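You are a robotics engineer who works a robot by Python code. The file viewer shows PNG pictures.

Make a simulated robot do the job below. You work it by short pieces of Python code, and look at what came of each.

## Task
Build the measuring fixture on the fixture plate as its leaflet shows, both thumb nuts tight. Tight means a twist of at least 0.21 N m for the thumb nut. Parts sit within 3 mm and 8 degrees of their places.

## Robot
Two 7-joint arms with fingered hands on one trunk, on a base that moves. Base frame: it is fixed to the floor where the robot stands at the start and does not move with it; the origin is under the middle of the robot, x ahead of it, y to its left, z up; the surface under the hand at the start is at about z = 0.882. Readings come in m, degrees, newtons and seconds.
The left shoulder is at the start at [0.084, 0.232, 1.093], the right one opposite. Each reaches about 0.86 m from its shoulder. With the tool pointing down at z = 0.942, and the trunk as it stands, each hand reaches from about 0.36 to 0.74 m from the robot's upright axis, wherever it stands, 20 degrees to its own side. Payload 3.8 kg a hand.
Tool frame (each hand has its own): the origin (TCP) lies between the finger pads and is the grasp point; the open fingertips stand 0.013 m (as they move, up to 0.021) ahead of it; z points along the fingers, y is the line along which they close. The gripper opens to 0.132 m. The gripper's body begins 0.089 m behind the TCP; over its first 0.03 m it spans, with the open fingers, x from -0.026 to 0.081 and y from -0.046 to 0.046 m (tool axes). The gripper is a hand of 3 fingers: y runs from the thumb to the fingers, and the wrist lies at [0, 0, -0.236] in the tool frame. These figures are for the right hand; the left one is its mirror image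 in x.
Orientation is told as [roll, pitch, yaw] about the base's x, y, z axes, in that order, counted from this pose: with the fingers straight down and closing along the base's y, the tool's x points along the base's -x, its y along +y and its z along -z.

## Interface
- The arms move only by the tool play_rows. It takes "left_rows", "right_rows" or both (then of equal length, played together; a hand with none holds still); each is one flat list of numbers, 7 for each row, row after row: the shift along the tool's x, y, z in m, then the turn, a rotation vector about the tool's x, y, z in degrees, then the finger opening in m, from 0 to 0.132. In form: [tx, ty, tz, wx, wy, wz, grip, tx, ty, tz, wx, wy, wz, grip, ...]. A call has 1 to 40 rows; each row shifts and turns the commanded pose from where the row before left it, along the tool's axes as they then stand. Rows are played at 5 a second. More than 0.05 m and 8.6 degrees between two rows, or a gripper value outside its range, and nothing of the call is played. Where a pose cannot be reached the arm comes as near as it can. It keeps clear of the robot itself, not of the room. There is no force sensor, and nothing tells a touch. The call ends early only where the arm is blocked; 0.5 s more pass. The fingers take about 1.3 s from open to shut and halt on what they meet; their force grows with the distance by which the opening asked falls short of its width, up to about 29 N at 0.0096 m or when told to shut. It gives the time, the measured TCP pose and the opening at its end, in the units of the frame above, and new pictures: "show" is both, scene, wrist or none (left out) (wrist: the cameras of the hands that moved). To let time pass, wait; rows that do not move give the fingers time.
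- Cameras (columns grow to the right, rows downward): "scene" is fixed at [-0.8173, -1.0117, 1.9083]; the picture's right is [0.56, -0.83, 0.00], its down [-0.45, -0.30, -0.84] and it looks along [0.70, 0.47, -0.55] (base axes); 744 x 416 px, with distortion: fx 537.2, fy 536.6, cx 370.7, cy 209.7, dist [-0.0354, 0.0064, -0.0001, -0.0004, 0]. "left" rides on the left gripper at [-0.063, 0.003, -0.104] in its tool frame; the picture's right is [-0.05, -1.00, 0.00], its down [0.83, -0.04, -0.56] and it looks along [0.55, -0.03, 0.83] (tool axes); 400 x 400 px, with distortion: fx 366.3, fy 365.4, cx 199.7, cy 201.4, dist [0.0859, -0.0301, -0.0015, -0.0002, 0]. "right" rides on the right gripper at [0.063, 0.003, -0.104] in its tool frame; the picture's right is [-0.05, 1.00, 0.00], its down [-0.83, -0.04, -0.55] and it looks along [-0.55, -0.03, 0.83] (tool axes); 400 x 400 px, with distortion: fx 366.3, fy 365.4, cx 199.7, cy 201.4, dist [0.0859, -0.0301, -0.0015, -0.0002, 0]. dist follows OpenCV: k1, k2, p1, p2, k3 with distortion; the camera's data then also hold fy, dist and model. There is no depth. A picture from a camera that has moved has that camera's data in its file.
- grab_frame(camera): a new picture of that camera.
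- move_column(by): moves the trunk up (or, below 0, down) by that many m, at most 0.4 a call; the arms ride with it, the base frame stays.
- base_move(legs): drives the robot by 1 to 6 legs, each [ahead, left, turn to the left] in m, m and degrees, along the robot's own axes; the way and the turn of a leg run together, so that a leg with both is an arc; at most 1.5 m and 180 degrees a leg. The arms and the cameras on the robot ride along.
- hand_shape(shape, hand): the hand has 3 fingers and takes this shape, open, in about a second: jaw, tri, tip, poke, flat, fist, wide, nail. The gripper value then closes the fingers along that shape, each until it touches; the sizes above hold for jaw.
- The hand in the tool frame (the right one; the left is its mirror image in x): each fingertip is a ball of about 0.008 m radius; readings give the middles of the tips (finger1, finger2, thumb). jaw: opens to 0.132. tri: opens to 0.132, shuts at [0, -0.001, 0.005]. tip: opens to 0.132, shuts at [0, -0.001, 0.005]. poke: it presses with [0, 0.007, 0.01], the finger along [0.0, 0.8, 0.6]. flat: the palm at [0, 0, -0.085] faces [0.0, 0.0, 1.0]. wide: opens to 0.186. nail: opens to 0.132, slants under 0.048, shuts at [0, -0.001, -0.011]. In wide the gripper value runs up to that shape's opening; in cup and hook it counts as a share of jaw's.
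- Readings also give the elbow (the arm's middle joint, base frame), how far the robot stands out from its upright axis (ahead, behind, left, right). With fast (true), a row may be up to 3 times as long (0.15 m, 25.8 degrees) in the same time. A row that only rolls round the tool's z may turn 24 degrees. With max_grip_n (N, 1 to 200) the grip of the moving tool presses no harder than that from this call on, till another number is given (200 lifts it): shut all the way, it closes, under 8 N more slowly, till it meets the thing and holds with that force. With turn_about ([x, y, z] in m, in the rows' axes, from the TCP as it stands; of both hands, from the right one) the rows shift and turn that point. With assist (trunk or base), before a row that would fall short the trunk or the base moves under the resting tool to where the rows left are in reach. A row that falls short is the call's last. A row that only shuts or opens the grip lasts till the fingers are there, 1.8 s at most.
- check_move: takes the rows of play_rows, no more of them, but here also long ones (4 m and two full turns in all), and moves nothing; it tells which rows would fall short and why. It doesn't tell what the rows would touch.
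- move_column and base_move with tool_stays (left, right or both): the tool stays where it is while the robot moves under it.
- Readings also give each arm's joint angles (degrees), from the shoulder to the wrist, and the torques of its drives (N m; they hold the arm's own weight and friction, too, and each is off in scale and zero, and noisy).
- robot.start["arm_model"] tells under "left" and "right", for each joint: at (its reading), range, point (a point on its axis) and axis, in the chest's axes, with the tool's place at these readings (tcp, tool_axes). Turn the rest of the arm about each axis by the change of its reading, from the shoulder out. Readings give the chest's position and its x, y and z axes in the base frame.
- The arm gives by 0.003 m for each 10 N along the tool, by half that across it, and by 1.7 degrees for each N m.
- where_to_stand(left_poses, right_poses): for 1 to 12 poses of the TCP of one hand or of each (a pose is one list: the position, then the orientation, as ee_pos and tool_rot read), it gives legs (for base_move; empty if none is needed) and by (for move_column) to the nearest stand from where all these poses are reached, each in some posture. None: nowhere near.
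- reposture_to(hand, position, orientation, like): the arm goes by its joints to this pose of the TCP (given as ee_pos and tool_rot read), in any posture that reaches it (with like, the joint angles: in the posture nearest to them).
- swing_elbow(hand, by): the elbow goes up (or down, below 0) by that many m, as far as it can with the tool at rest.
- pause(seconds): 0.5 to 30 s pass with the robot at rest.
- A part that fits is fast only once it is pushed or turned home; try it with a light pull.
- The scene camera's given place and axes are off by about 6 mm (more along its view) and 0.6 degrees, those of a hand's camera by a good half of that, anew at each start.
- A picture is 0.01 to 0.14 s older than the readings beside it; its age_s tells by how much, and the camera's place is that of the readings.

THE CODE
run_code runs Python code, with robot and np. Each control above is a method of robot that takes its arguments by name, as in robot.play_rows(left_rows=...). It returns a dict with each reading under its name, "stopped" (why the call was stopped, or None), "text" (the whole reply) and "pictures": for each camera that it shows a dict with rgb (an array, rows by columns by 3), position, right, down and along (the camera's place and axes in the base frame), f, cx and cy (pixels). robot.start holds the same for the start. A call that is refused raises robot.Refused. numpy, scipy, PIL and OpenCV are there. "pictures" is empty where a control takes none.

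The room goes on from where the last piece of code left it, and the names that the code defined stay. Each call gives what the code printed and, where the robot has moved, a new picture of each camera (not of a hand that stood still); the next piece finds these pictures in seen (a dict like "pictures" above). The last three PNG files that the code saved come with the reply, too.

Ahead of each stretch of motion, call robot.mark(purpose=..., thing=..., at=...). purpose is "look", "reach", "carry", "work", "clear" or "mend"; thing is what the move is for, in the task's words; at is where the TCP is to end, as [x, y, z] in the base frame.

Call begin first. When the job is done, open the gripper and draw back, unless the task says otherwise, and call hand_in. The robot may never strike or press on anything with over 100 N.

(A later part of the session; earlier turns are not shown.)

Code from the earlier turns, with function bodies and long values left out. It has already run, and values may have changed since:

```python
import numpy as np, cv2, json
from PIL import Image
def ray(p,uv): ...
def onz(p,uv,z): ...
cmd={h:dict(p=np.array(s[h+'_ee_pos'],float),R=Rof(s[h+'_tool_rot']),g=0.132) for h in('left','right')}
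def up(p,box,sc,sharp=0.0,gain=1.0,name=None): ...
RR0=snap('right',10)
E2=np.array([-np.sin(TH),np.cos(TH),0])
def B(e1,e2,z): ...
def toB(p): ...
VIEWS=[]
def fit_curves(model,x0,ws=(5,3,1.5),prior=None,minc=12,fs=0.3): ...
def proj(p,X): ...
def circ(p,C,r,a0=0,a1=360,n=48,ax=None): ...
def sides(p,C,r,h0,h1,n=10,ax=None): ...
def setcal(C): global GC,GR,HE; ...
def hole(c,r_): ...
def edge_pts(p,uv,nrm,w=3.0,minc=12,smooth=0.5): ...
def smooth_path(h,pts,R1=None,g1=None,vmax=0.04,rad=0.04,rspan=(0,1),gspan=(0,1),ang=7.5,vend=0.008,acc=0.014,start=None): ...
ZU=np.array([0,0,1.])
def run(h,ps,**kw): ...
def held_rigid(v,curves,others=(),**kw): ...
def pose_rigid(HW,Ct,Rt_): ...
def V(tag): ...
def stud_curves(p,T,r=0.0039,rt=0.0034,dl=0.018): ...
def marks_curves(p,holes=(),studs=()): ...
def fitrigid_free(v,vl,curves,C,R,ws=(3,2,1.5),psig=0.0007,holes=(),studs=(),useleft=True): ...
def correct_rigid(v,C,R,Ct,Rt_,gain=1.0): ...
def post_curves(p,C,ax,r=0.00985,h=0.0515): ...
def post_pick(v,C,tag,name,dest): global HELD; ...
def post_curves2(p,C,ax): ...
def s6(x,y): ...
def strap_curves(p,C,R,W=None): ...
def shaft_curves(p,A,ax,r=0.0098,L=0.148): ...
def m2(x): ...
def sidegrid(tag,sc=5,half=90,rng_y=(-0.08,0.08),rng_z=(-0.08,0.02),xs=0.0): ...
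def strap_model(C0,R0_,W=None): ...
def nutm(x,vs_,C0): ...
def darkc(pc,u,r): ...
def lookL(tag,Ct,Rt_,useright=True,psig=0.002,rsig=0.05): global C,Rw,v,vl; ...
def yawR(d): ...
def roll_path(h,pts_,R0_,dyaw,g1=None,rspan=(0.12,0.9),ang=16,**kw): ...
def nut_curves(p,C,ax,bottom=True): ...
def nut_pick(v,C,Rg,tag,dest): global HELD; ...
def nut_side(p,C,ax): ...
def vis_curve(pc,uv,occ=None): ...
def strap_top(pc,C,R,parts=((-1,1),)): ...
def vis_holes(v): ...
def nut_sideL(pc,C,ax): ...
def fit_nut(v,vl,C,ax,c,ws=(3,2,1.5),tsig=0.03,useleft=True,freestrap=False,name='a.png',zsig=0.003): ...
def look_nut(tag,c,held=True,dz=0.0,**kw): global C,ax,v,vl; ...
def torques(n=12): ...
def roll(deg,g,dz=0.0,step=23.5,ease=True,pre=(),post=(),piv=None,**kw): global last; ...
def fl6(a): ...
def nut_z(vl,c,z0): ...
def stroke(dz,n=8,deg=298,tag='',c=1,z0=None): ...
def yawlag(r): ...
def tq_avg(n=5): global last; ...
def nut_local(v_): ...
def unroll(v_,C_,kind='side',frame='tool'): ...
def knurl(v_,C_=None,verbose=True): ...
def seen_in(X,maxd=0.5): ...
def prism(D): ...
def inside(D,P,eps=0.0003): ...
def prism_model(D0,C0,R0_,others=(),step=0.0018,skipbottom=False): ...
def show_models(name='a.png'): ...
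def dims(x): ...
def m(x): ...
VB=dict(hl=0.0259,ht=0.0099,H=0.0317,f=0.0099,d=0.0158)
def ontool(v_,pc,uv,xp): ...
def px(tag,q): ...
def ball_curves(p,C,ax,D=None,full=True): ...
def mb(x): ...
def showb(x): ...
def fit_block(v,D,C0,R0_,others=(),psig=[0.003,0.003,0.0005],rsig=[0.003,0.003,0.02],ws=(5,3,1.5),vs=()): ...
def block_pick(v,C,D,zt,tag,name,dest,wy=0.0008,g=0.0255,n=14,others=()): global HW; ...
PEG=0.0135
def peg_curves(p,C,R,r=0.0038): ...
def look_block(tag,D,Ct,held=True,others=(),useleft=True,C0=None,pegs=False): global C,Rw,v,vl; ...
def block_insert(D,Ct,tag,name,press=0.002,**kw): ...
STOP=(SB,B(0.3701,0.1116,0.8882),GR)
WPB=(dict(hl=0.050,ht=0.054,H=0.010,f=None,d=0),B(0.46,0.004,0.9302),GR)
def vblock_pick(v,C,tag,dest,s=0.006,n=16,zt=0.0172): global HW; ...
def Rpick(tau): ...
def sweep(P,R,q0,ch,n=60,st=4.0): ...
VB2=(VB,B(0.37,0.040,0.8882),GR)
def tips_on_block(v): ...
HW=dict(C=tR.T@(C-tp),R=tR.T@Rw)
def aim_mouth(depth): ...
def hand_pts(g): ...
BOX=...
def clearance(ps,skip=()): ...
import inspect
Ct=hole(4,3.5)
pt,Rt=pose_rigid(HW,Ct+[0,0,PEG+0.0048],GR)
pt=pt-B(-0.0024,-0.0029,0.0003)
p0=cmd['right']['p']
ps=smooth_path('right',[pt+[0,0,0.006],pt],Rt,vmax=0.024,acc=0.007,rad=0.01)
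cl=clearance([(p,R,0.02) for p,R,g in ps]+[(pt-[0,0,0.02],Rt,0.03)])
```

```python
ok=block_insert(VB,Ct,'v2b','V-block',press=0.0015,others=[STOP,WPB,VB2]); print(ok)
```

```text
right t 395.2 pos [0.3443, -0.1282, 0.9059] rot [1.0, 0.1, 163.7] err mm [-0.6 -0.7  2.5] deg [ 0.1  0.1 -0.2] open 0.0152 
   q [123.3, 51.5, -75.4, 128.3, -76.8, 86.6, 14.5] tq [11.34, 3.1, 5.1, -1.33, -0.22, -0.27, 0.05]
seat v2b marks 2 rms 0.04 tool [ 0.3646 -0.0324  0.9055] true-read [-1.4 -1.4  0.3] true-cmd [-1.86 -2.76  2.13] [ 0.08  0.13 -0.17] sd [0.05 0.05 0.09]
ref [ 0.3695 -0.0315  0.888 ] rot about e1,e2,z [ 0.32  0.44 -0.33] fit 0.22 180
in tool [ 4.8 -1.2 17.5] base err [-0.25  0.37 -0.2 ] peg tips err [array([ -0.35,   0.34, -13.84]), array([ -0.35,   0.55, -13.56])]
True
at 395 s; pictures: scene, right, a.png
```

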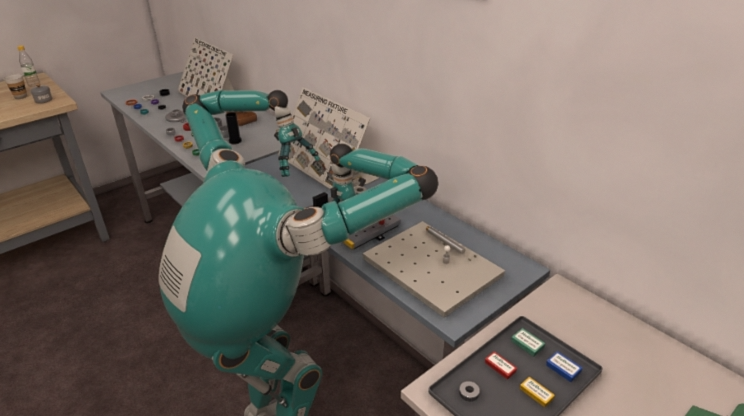

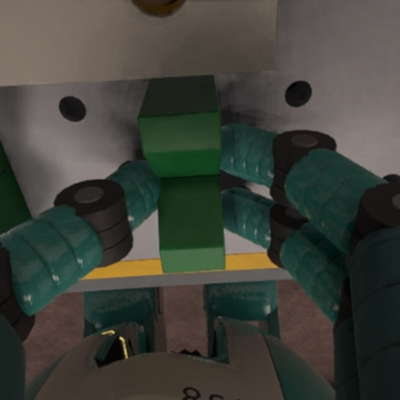

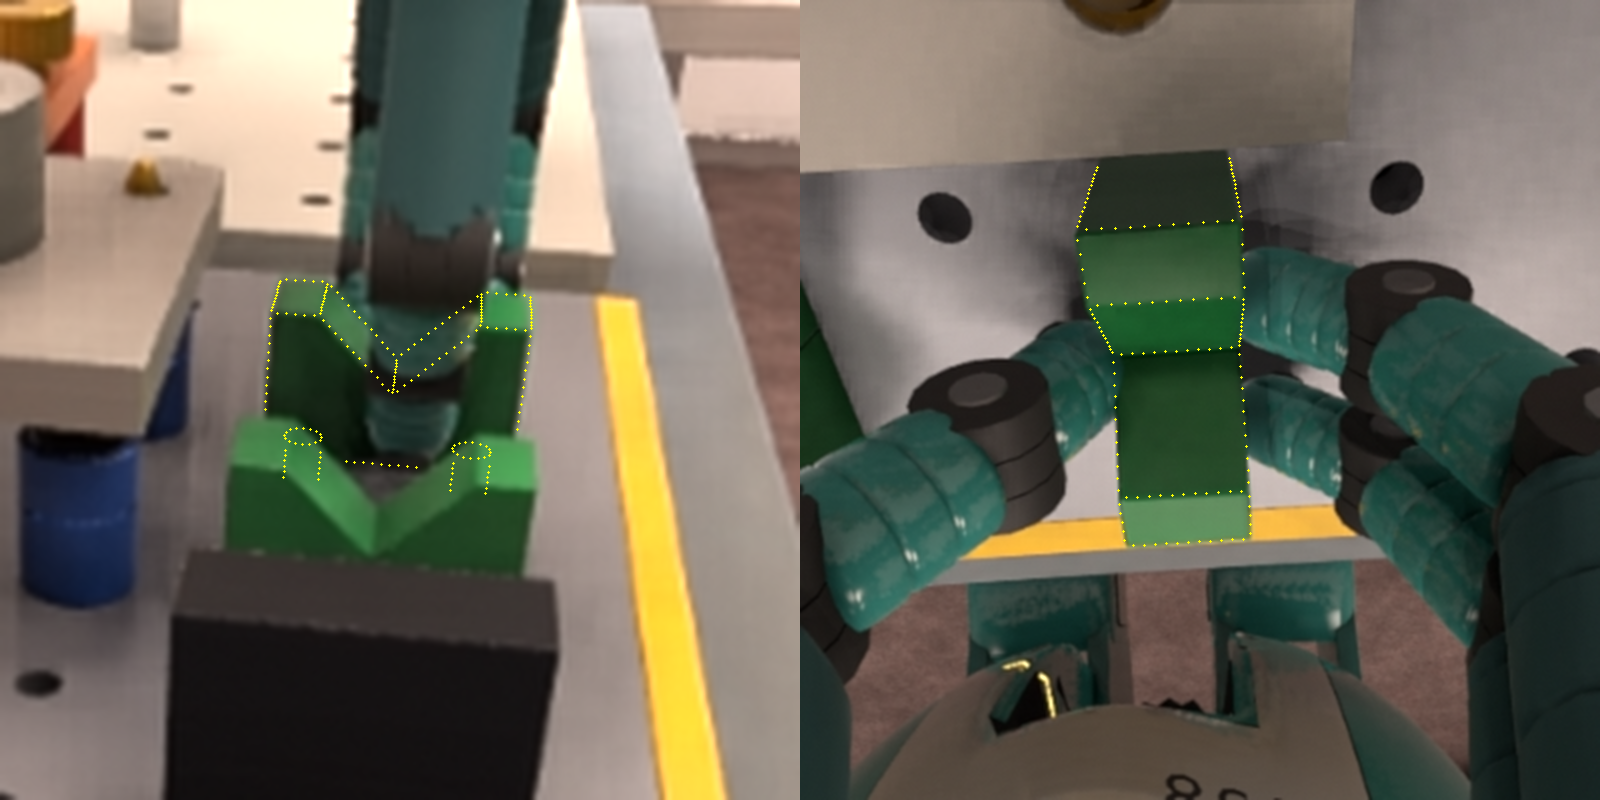

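```python
print([(i,p['cam'],p['tag']) for i,p in enumerate(VIEWS)])
import os; print(sorted(os.listdir('.'),key=os.path.getmtime))
```

```text
[(0, 'right', 'tray far'), (1, 'left', 'leaf2'), (2, 'right', 'mid'), (3, 'left', 'leaf close'), (4, 'right', 'hover b1'), (5, 'left', 'ready'), (6, 'right', 'pre b1'), (7, 'right', 'grip b1'), (8, 'left', 'L grip b1'), (9, 'right', 'lift b1'), (10, 'left', 'L lift b1'), (11, 'right', 'after reposture'), (12, 'right', 'crossed'), (13, 'right', 'hover 20'), (14, 'left', 'L hover 20'), (15, 'right', 'mouth 20'), (16, 'left', 'L mouth 20'), (17, 'right', 'seat 20'), (18, 'left', 'L seat 20'), (19, 'right', 'press 20'), (20, 'left', 'L press 20'), (21, 'right', 'pull 20'), (22, 'left', 'L pull 20'), (23, 'right', 'press2 20'), (24, 'left', 'L press2 20'), (25, 'right', 'pull2 20'), (26, 'left', 'L pull2 20'), (27, 'right', 'rel 20'), (28, 'left', 'L rel 20'), (29, 'right', 'pre b2'), (30, 'right', 'grip b2'), (31, 'right', 'lift b2'), (32, 'right', 'hover 22'), (33, 'left', 'L hover 22'), (34, 'right', 'seat 22'), (35, 'left', 'L seat 22'), (36, 'right', 'pre b3'), (37, 'right', 'hover 40'), (38, 'left', 'L hover 40'), (39, 'right', 'seat 40'), (40, 'left', 'L seat 40'), (41, 'right', 'pre b4'), (42, 'right', 'hover 42'), (43, 'left', 'L hover 42'), (44, 'right', 'mouth 42'), (45, 'left', 'L mouth 42'), (46, 'right', 'seat 42'), (47, 'left', 'L seat 42'), (48, 'right', 'pre g1'), (49, 'right', 'grip g1'), (50, 'left', 'L grip g1'), (51, 'left', 'L grip g1'), (52, 'right', 'lift g1'), (53, 'left', 'L lift g1'), (54, 'right', 'nail g1'), (55, 'left', 'L nail g1'), (56, 'right', 'down g1'), (57, 'left', 'L down g1'), (58, 'right', 'nailgrip g1'), (59, 'left', 'L nailgrip g1'), (60, 'right', 'lift g1b'), (61, 'left', 'L lift g1b'), (62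, 'right', 'hover g1'), (63, 'left', 'L hover g1'), (64, 'right', 'seat g1'), (65, 'left', 'L seat g1'), (66, 'right', 'pre g2'), (67, 'left', 'L pre g2'), (68, 'right', 'lift g2'), (69, 'right', 'hover g2'), (70, 'left', 'L hover g2'), (71, 'right', 'seat g2'), (72, 'left', 'L seat g2'), (73, 'right', 'rel g2'), (74, 'left', 'L rel g2'), (75, 'right', 'pre k1'), (76, 'left', 'L pre k1'), (77, 'right', 'lift k1'), (78, 'right', 'hover k1'), (79, 'left', 'L hover k1'), (80, 'right', 'seat k1'), (81, 'left', 'L seat k1'), (82, 'right', 'rel k1'), (83, 'left', 'L rel k1'), (84, 'right', 'pre k2'), (85, 'right', 'lift k2'), (86, 'right', 'hover k2'), (87, 'left', 'L hover k2'), (88, 'right', 'seat k2'), (89, 'left', 'L seat k2'), (90, 'right', 'rel k2'), (91, 'left', 'L rel k2'), (92, 'right', 'after base'), (93, 'left', 'L after base'), (94, 'right', 'pre wp'), (95, 'right', 'grip wp'), (96, 'right', 'lift wp'), (97, 'right', 'hover wp'), (98, 'left', 'L hover wp'), (99, 'right', 'mid wp'), (100, 'left', 'L mid wp'), (101, 'right', 'seat wp'), (102, 'left', 'L seat wp'), (103, 'right', 'pre r1'), (104, 'right', 'lift r1'), (105, 'right', 'hover r1'), (106, 'left', 'L hover r1'), (107, 'right', 'seat r1'), (108, 'left', 'L seat r1'), (109, 'right', 'pre r2'), (110, 'right', 'lift r2'), (111, 'right', 'hover r2'), (112, 'left', 'L hover r2'), (113, 'right', 'seat r2'), (114, 'left', 'L seat r2'), (115, 'scene', 'sc4'), (116, 'right', 'pre s1'), (117, 'right', 'grip s1'), (118, 'right', 'lift s1'), (119, 'right', 'lift s1b'), (120, 'right', 'hover s1'), (121, 'left', 'L hover s1'), (122, 'right', 'mid s1'), (123, 'left', 'L mid s1'), (124, 'right', 'seat s1'), (125, 'left', 'L seat s1'), (126, 'right', 'rel s1'), (127, 'left', 'pre s2'), (128, 'left', 'grip s2'), (129, 'left',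 'lift s2'), (130, 'left', 'hover s2'), (131, 'right', 'R hover s2'), (132, 'left', 'mid s2'), (133, 'right', 'R mid s2'), (134, 'left', 'seat s2'), (135, 'left', 'rel s2'), (136, 'right', 'pre n1'), (137, 'right', 'lift n1'), (138, 'right', 'hover n1'), (139, 'left', 'L hover n1'), (140, 'right', 'mouth n1'), (141, 'left', 'L mouth n1'), (142, 'right', 'on n1'), (143, 'left', 'L on n1'), (144, 'right', 'on2 n1'), (145, 'left', 'L on2 n1'), (146, 'right', 'on3 n1'), (147, 'left', 'L on3 n1'), (148, 'right', 'on4 n1'), (149, 'left', 'L on4 n1'), (150, 'right', 'turn1 n1'), (151, 'left', 'L turn1 n1'), (152, 'right', 'back1 n1'), (153, 'left', 'L back1 n1'), (154, 'right', 'back2 n1'), (155, 'left', 'L back2 n1'), (156, 'right', 'back3 n1'), (157, 'left', 'L back3 n1'), (158, 'right', 'back4 n1'), (159, 'left', 'L back4 n1'), (160, 'right', 'turn5 n1'), (161, 'left', 'L turn5 n1'), (162, 'right', 'back5 n1'), (163, 'left', 'L back5 n1'), (164, 'right', 'tight 12'), (165, 'right', 'tight 24'), (166, 'right', 'tight 36'), (167, 'left', 'L tight36'), (168, 'right', 'tight36b'), (169, 'right', 'sq'), (170, 'right', 'tight 46'), (171, 'right', 'tight 56'), (172, 'right', 'tight 66'), (173, 'right', 'tight 76'), (174, 'left', 'L tight'), (175, 'right', 'tight 96'), (176, 'left', 'L tight'), (177, 'left', 'L rel n1'), (178, 'right', 'pre n2'), (179, 'right', 'lift n2'), (180, 'right', 'hover n2'), (181, 'left', 'L hover n2'), (182, 'right', 'on n2'), (183, 'left', 'L on n2'), (184, 'right', 'on2 n2'), (185, 'left', 'L on2 n2'), (186, 'right', 'back1 n2'), (187, 'left', 'L back1 n2'), (188, 'right', 'back2 n2'), (189, 'left', 'L back2 n2'), (190, 'right', 'back3 n2'), (191, 'left', 'L back3 n2'), (192, 'right', 'back4 n2'), (193, 'left', 'L back4 n2'), (194, 'right', 't2 265'), (195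, 'right', 't2 310'), (196, 'right', 't2 325'), (197, 'right', 'rel n2'), (198, 'left', 'L rel n2'), (199, 'right', 'pre st'), (200, 'right', 'lift st'), (201, 'left', 'L lift st'), (202, 'right', 'hover st'), (203, 'left', 'L hover st'), (204, 'right', 'seat st'), (205, 'left', 'L seat st'), (206, 'right', 'pre v2'), (207, 'right', 'lift v2'), (208, 'left', 'L lift v2'), (209, 'right', 'hover v2'), (210, 'left', 'L hover v2'), (211, 'scene', 'sc5'), (212, 'left', 'L dropped'), (213, 'right', 'pre v1'), (214, 'right', 'lift v1'), (215, 'right', 'lift v1b'), (216, 'right', 'hover v1'), (217, 'left', 'L hover v1'), (218, 'right', 'seat v1'), (219, 'left', 'L seat v1'), (220, 'right', 'pre lying'), (221, 'right', 'grip lying'), (222, 'right', 'lift lying'), (223, 'right', 'hover lying'), (224, 'left', 'L hover lying'), (225, 'left', 'L palm'), (226, 'scene', 'sc6'), (227, 'right', 'in lying'), (228, 'left', 'L in lying'), (229, 'right', 'rel lying'), (230, 'left', 'L rel lying'), (231, 'right', 'pre v2b'), (232, 'right', 'lift v2b'), (233, 'right', 'hover v2b'), (234, 'left', 'L hover v2b'), (235, 'right', 'seat v2b'), (236, 'left', 'L seat v2b')]
['now.json', 'printed.txt', 'b.png', 'c.png', 'a.png', '.new', '.shown', '.mark', 'pics', '.link']
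at 395 s; pictures: none, as the robot has not moved
```

```python
Image.fromarray(up(V('leaf close'),(0,0,400,400),4,2,1.0)).save('a.png')
Image.fromarray(up(V('leaf2'),(0,0,400,400),4,2,1.0)).save('b.png')
```

```text
at 395 s; pictures: a.png, b.png
```

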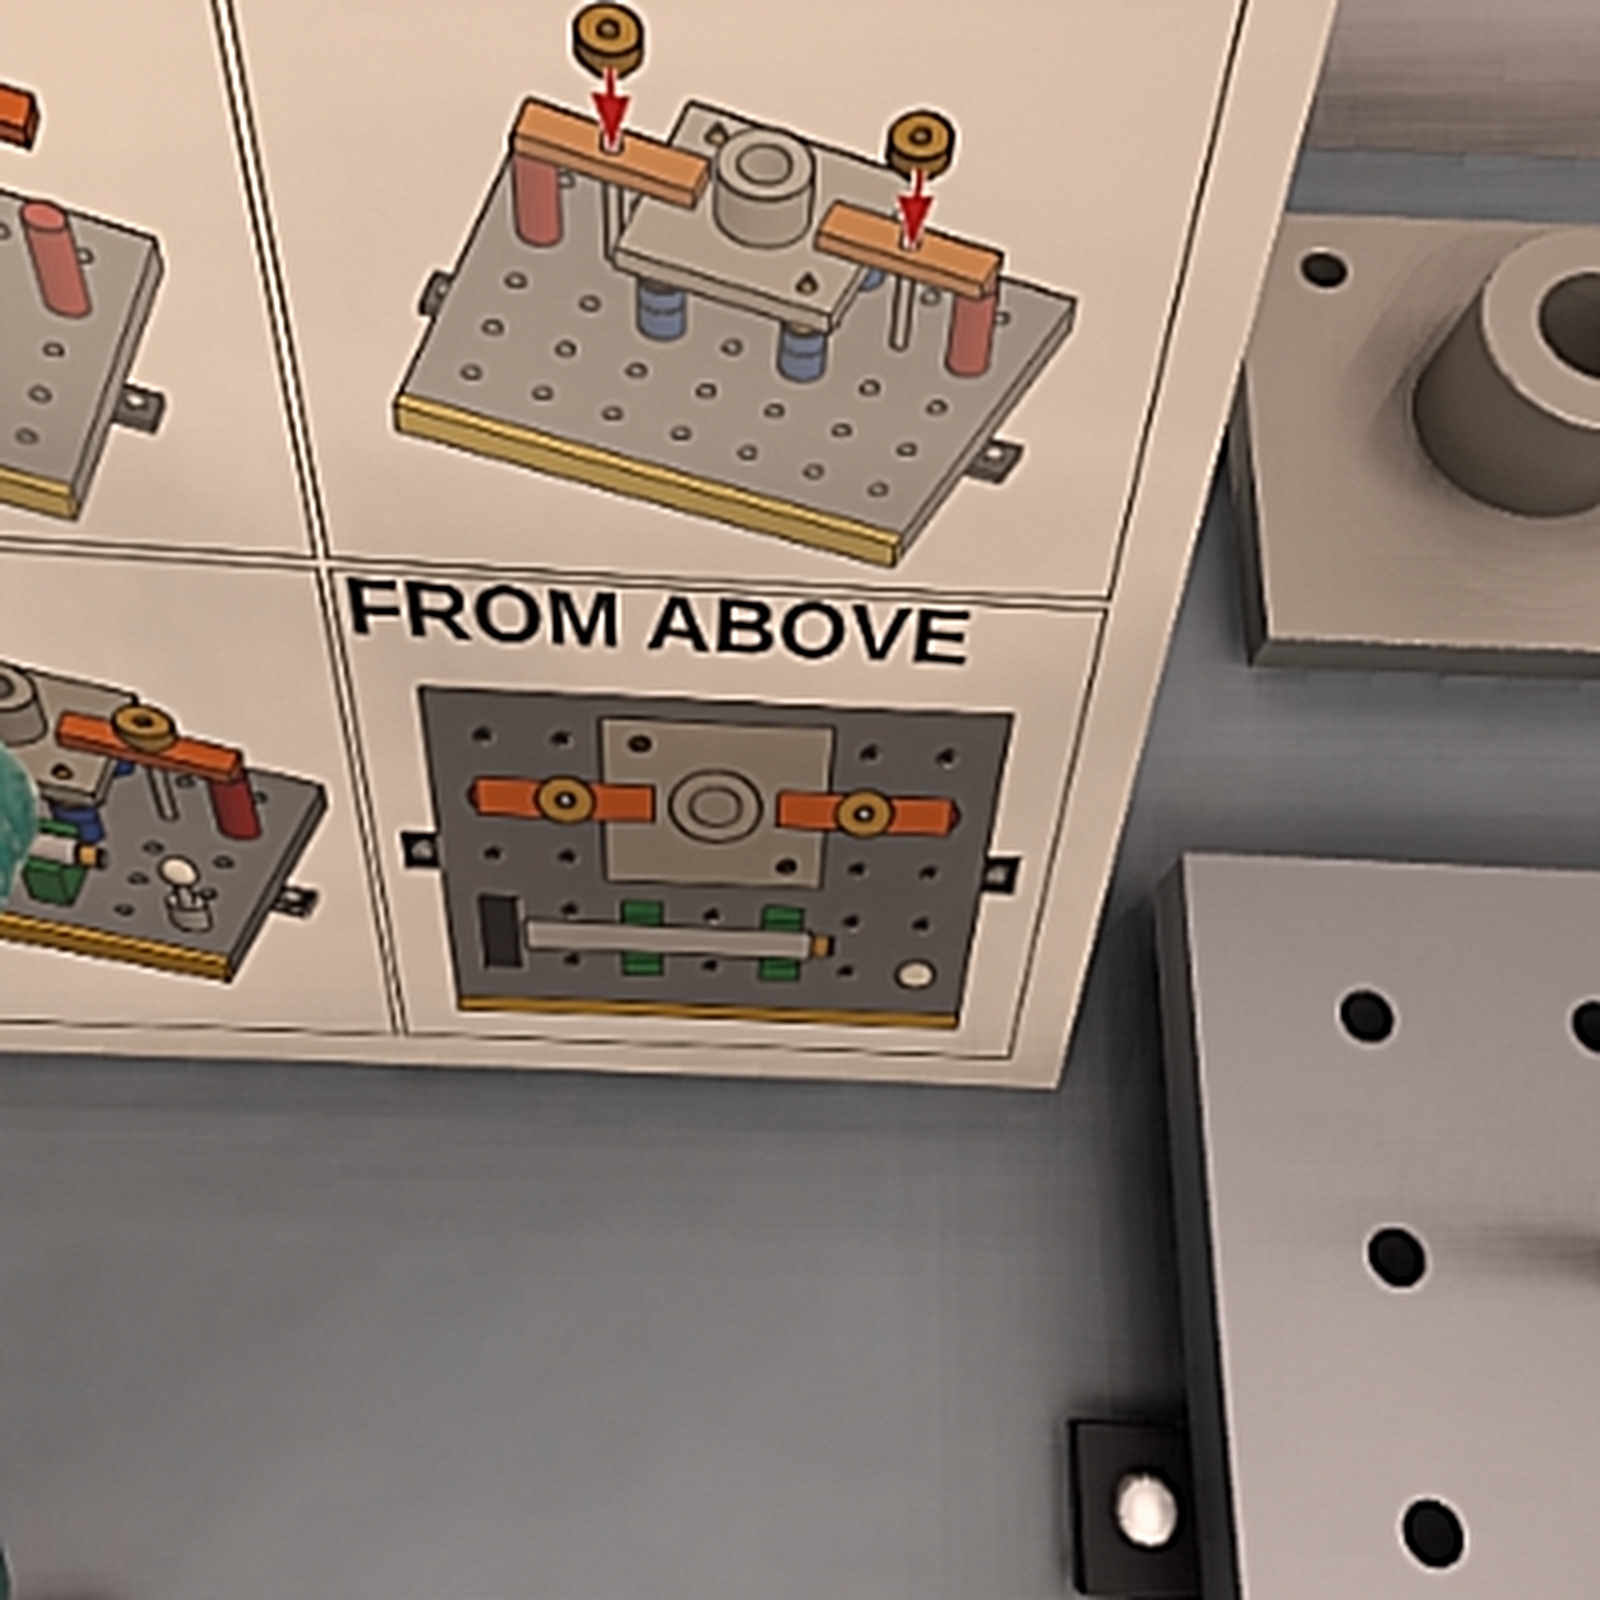

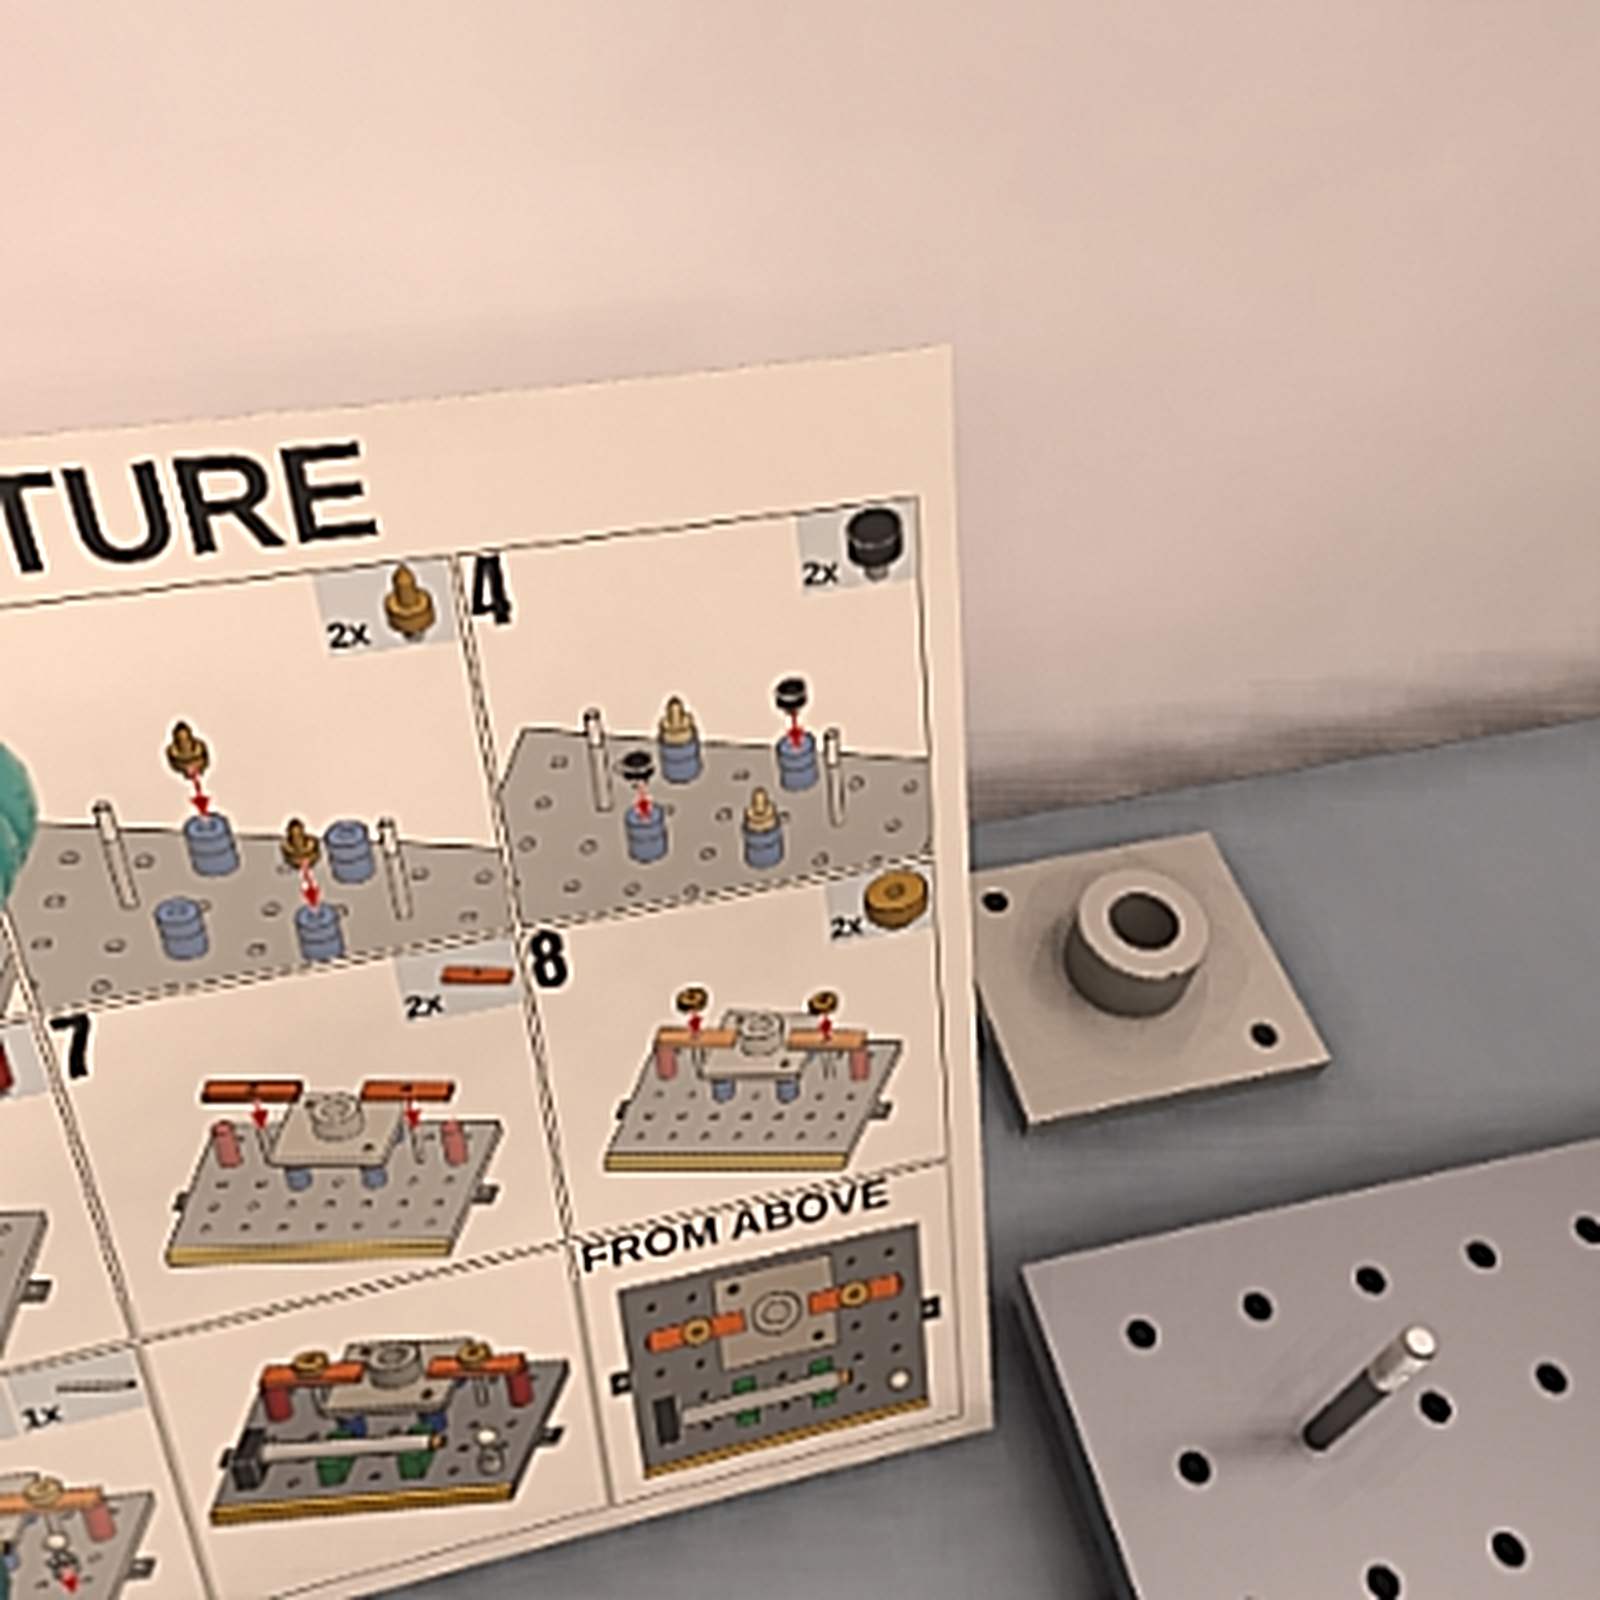

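```python
S0=B(0.545,-0.30,0.8924)
rows=[]
for i,p in enumerate(VIEWS):
    if p['cam']=='scene': continue
    c=p.get('cal',p)
    try:
        u=[proj(c,S0+E2*s) for s in(-0.08,0,0.08)]
    except Exception as e: continue
    d=(S0-np.array(c['position']))@np.array(c['along'])
    if d>0 and sum((0<k[0]<400 and 0<k[1]<400) for k in u)>=2 and d<0.4: rows.append((round(d,3),i,p['tag'],'cal' in p,np.round(u).astype(int).tolist()))
for r in sorted(rows): print(r)
```

```text
(np.float64(0.231), 222, 'lift lying', True, [[309, 394], [378, 343], [489, 266]])
(np.float64(0.239), 220, 'pre lying', True, [[304, 377], [370, 326], [475, 249]])
(np.float64(0.3), 190, 'back3 n2', True, [[-15, 402], [45, 366], [114, 323]])
(np.float64(0.301), 188, 'back2 n2', True, [[-15, 402], [44, 366], [114, 323]])
(np.float64(0.301), 192, 'back4 n2', True, [[-15, 401], [44, 365], [114, 323]])
(np.float64(0.303), 184, 'on2 n2', True, [[-11, 399], [47, 362], [115, 320]])
(np.float64(0.303), 186, 'back1 n2', True, [[-13, 398], [46, 363], [115, 320]])
(np.float64(0.308), 182, 'on n2', True, [[-7, 392], [50, 356], [118, 314]])
(np.float64(0.315), 180, 'hover n2', True, [[-4, 383], [52, 347], [118, 305]])
(np.float64(0.334), 2, 'mid', True, [[-62, 167], [28, 225], [99, 272]])
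at 395 s; pictures: none, as the robot has not moved
```

```python
a=up(V('pre lying'),(200,200,400,400),4,1,1.1); b=up(V('hover n2'),(0,220,180,400),800/180,1,1.1); c=up(V('mid'),(0,150,180,330),800/180,1,1.1)
s=V('sc6'); 
u=proj(s,S0).astype(int); d=up(s,(u[0]-40,u[1]-40,u[0]+40,u[1]+40),10,1,1.1)
print(a.shape,b.shape,c.shape,d.shape)
Image.fromarray(np.concatenate([np.concatenate([a,b[:800,:800]],1),np.concatenate([c[:800,:800],d],1)],0)).save('a.png')
u=[proj(RR0,S0+E2*s_) for s_ in(-0.08,0,0.08)]; print(u)
Image.fromarray(up(RR0,(0,0,400,400),3,1,1.0)).save('b.png')
```

```text
(800, 800, 3) (800, 800, 3) (800, 800, 3) (800, 800, 3)
[array([108.7171, 186.1451]), array([185.6923, 200.3708]), array([258.4735, 213.7878])]
at 395 s; pictures: a.png, b.png
```

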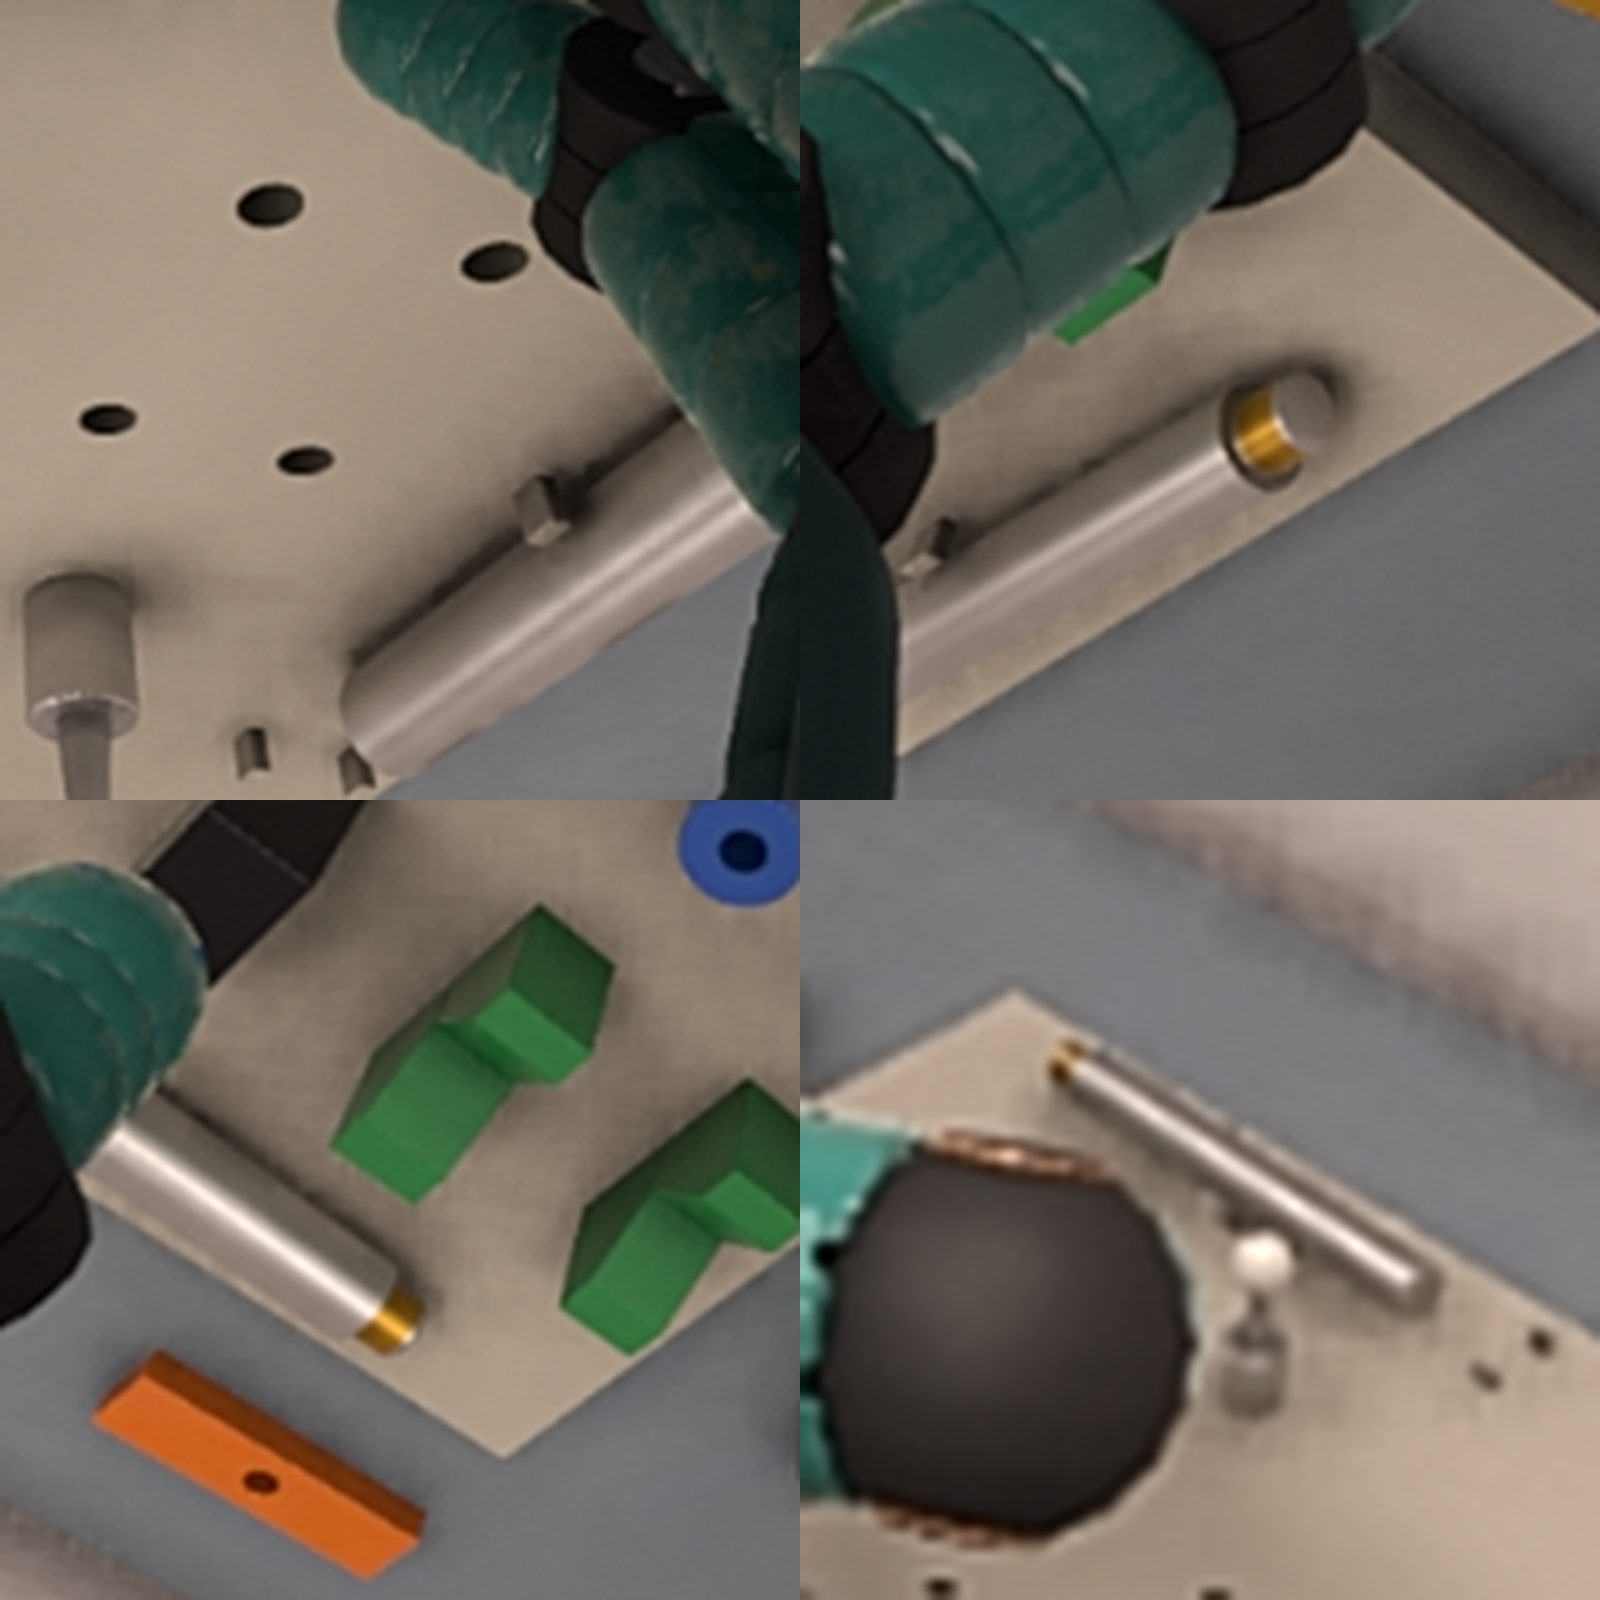

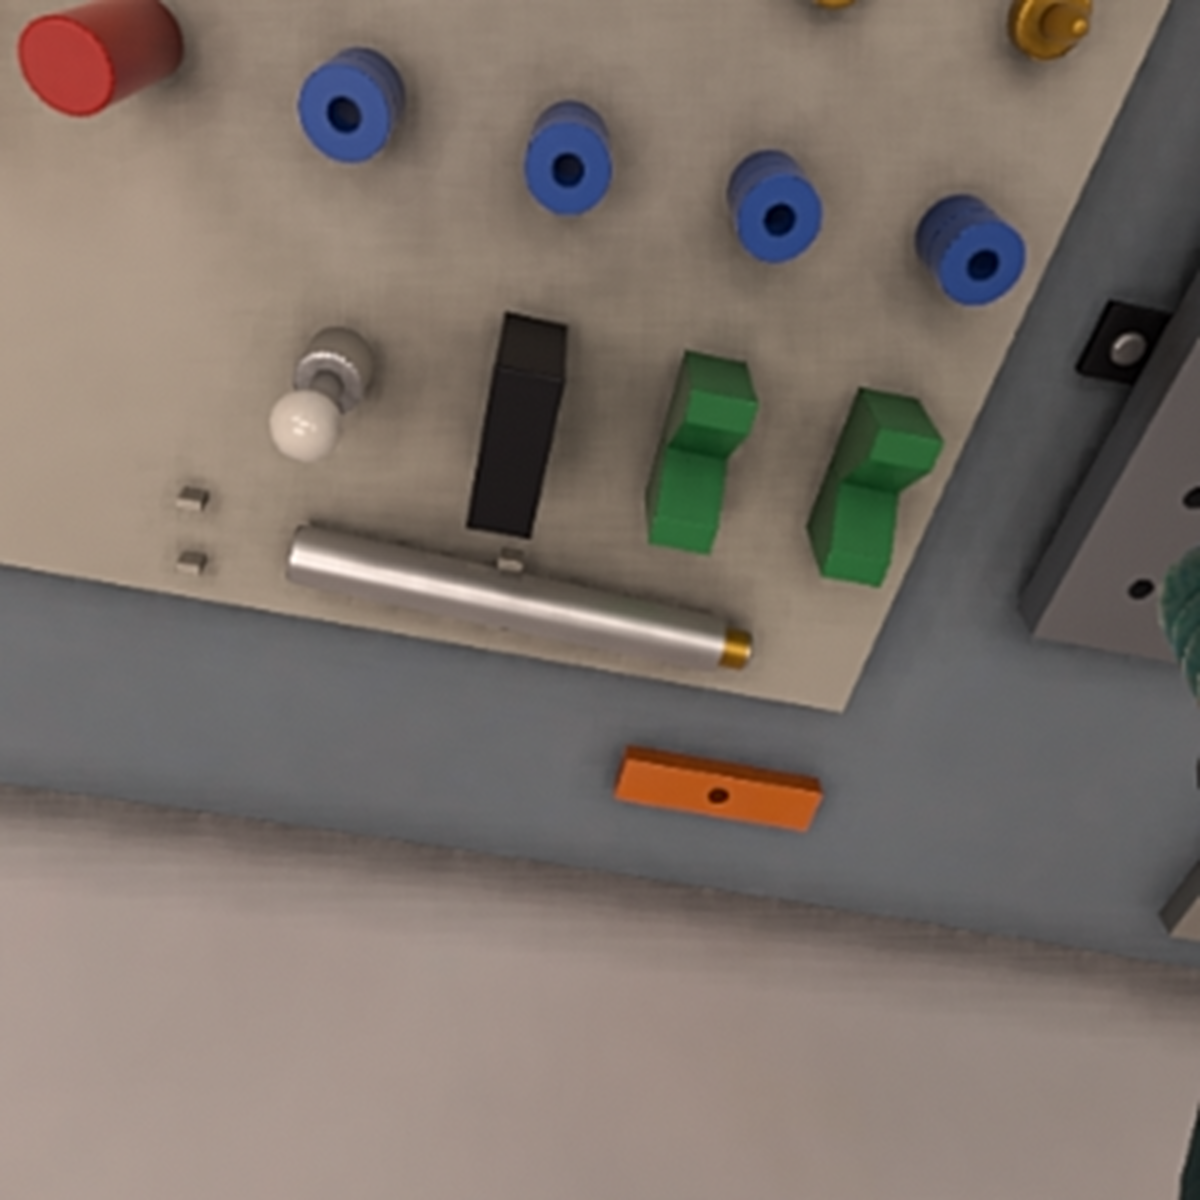

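```python
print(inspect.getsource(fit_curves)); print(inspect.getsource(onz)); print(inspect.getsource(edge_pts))
p=V('leaf close')
Image.fromarray(up(p,(100,165,260,265),10,1.0,1.2)).save('a.png')
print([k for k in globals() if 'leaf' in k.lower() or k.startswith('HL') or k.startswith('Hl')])
```

```text
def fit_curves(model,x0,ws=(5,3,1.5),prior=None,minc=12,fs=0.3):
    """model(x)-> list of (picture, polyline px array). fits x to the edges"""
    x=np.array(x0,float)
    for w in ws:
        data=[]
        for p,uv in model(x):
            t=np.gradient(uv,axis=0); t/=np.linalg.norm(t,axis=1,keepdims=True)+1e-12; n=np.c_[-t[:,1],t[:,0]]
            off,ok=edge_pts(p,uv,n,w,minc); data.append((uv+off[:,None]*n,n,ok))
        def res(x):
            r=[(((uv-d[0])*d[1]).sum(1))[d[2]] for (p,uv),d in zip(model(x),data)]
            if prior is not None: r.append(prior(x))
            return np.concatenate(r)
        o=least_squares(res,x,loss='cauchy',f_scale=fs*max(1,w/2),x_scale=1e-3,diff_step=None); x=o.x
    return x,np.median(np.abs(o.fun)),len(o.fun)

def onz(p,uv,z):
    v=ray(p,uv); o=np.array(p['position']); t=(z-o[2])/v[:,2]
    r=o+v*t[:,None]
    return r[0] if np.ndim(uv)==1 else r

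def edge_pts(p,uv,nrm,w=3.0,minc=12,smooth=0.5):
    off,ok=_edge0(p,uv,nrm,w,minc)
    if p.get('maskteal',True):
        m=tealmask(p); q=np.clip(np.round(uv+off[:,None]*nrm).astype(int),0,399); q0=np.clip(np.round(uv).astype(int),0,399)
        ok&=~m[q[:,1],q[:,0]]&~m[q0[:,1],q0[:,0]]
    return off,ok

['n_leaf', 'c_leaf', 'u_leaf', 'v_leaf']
at 395 s; pictures: a.png
```

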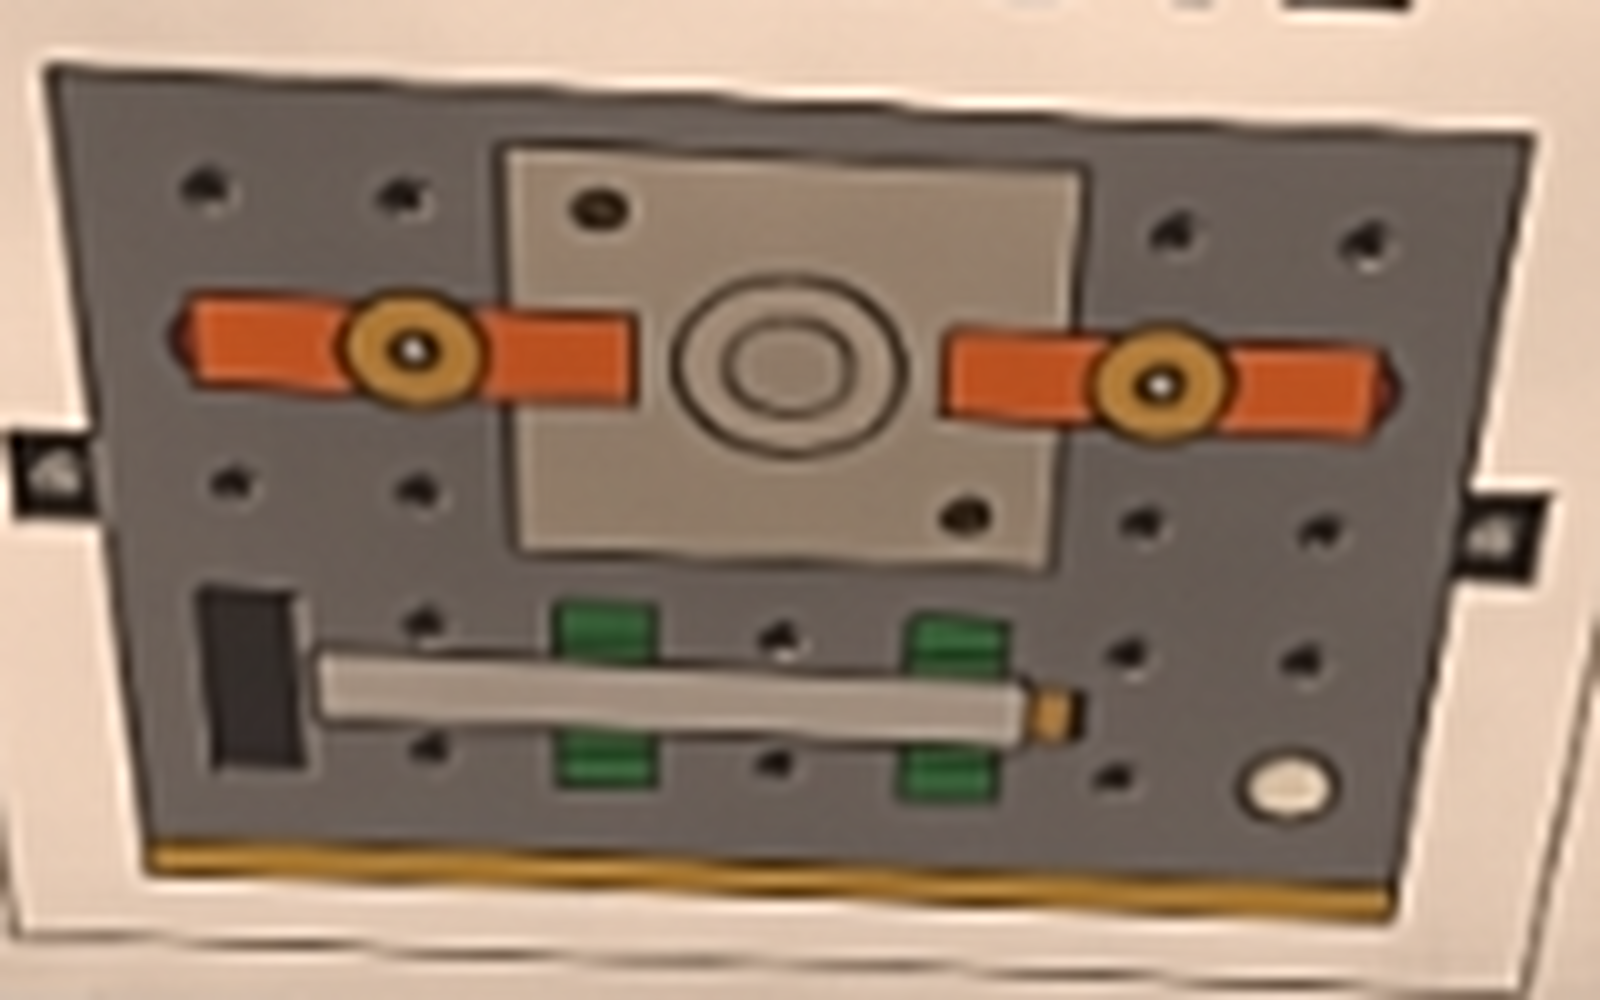

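```python
Hp={(0,0):(205,187),(1,0):(402,196),(5,0):(1173,232),(6,0):(1364,241),(0,2):(232,483),(1,2):(417,491),(5,2):(1141,523),(6,2):(1320,531),(1,3):(424,623),(3,3):(779,638),(5,3):(1127,655),(6,3):(1302,662),(1,4):(429,749),(3,4):(775,763),(5,4):(1113,778)}
def und(uv):
    uv=(np.array(uv,float)+.5)/10-.5+[100,165]; r=ray(p,np.atleast_2d(uv)); return np.c_[r@p['right'],r@p['down']]/(r@p['along'])[:,None]
src=und(list(Hp.values())); dst=np.array([[c*36.,r*36.] for c,r in Hp])
Hm,_=cv2.findHomography(src,dst); f=lambda uv: cv2.perspectiveTransform(und(uv)[None],Hm)[0]
print(np.abs(f(list(Hp.values()))-dst).max())
print('nuts',f([(415,349),(1160,384)]),'ball',f([(1288,788)]),'pins',f([(601,209),(965,516)]))
# profile along the shaft axis
Hi=np.linalg.inv(Hm)
def samp(x,y):
    q=cv2.perspectiveTransform(np.c_[x,y][None].astype(float),Hi)[0]
    P=np.array(p['position'])+0.2*(q[:,:1]*p['right']+q[:,1:]*p['down']+p['along']); uv=proj(p,P)
    return cv2.remap(p['avg'].astype(np.float32),uv[:,0].astype(np.float32)[None],uv[:,1].astype(np.float32)[None],cv2.INTER_CUBIC)[0]
xs=np.arange(-25,240,0.125); ys=np.arange(90,165,0.125)
im=np.stack([samp(xs,np.full_like(xs,y)) for y in ys]); im=np.clip(im*1.3,0,255).astype(np.uint8).copy()
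for x in range(-20,240,10):
    X=int((x+25)*8); cv2.line(im,(X,0),(X,14),(255,255,0),1); cv2.putText(im,str(x),(X-12,30),0,0.45,(255,255,0),1)
Image.fromarray(im).save('a.png')
pr=np.mean([samp(xs,np.full_like(xs,y)) for y in np.arange(123,129.1,1)],0).sum(1)/3
for a,b in[(-16,22),(150,182)]:
    print([(float(x),int(g)) for x,g in zip(xs[::8],pr[::8]) if a<=x<=b])
```

```text
0.38153204110780337
nuts [[ 37.0942  36.2108]
 [180.6676  36.3905]] ball [[217.1729 144.6916]] pins [[ 73.0274   0.7109]
 [144.7367  72.4325]]
[(-16.0, 81), (-15.0, 81), (-14.0, 82), (-13.0, 83), (-12.0, 83), (-11.0, 72), (-10.0, 56), (-9.0, 43), (-8.0, 39), (-7.0, 37), (-6.0, 38), (-5.0, 39), (-4.0, 39), (-3.0, 39), (-2.0, 39), (-1.0, 39), (0.0, 39), (1.0, 39), (2.0, 39), (3.0, 39), (4.0, 39), (5.0, 38), (6.0, 37), (7.0, 38), (8.0, 39), (9.0, 47), (10.0, 58), (11.0, 68), (12.0, 67), (13.0, 74), (14.0, 94), (15.0, 114), (16.0, 120), (17.0, 121), (18.0, 121), (19.0, 120), (20.0, 120), (21.0, 120), (22.0, 120)]
[(150.0, 118), (151.0, 118), (152.0, 117), (153.0, 117), (154.0, 118), (155.0, 118), (156.0, 119), (157.0, 121), (158.0, 115), (159.0, 100), (160.0, 83), (161.0, 71), (162.0, 69), (163.0, 76), (164.0, 86), (165.0, 91), (166.0, 90), (167.0, 87), (168.0, 80), (169.0, 62), (170.0, 43), (171.0, 37), (172.0, 44), (173.0, 58), (174.0, 71), (175.0, 81), (176.0, 80), (177.0, 79), (178.0, 79), (179.0, 79), (180.0, 79), (181.0, 79), (182.0, 79)]
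at 395 s; pictures: none, as the robot has not moved
```

```python
def circ3(p,C,r,ax,a0,a1,n=16):
    """circle about a lying axis; angle 0 = up"""
    w=np.cross(ax,ZU); w/=np.linalg.norm(w); u=np.cross(w,ax); a=np.radians(np.linspace(a0,a1,n))
    return proj(p,C+r*(np.cos(a)[:,None]*u+np.sin(a)[:,None]*w))
def endarc(p,C,r,ax,out,n=16):
    """the visible rim of an end face with outward normal out*ax"""
    facing=(np.array(p['position'])-C)@ax*out>0
    return circ(p,C,r,0,360,2*n,ax) if facing else circ(p,C,r,100,260,n,ax)
SH=dict(r=0.010,L=0.149,rt=0.007,Lt=0.0105)
def shaft_model(p,A,ax,D=None,lo=0.004,hi=None):
    D=D or SH
    o=list(sides(p,A,D['r'],lo,hi or D['L']-0.004,40,ax))+[endarc(p,A,D['r'],ax,-1),circ(p,A+ax*D['L'],D['r'],100,260,16,ax),endarc(p,A+ax*(D['L']+D['Lt']),D['rt'],ax,1,10)]+list(sides(p,A+ax*D['L'],D['rt'],0.004,D['Lt']-0.001,5,ax))
    return [(p,u) for u in o]
vs=[V('pre lying'),V('hover n2'),V('mid'),V('back4 n2')]
# rough ends from clicked points
c=V('pre lying')['cal']; print('plain top',toB(onz(c,np.array([200+352/4,200+725/4]),0.897)),'chock top',toB(onz(c,np.array([200+545/4,200+525/4]),0.8924)),'foot',toB(onz(c,np.array([200+535/4,200+476/4]),0.8824)))
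c=V('hover n2')['cal']; print('tip',toB(onz(c,np.array([(1303-800)*180/800,220+412*180/800]),0.8924)),'chock top',toB(onz(c,np.array([(918-800)*180/800,220+568*180/800]),0.8924)))
c=V('mid')['cal']; print('tip',toB(onz(c,np.array([405*180/800,150+(1335-800)*180/800]),0.8974)))
c=RR0.get('cal',RR0); print('RR0','cal' in RR0,[toB(onz(c,np.array(k)/3,0.8974)) for k in[(293,555),(722,645),(750,648),(510,562)]])
```

```text
plain top [ 0.5306 -0.3808  0.897 ] chock top [ 0.5286 -0.3128  0.8924] foot [ 0.5312 -0.3142  0.8824]
tip [ 0.5489 -0.23    0.8924] chock top [ 0.5319 -0.3171  0.8924]
tip [ 0.5439 -0.2292  0.8974]
RR0 True [array([ 0.5388, -0.3859,  0.8974]), array([ 0.5434, -0.2385,  0.8974]), array([ 0.5425, -0.2286,  0.8974]), array([ 0.526 , -0.3164,  0.8974])]
at 395 s; pictures: none, as the robot has not moved
```

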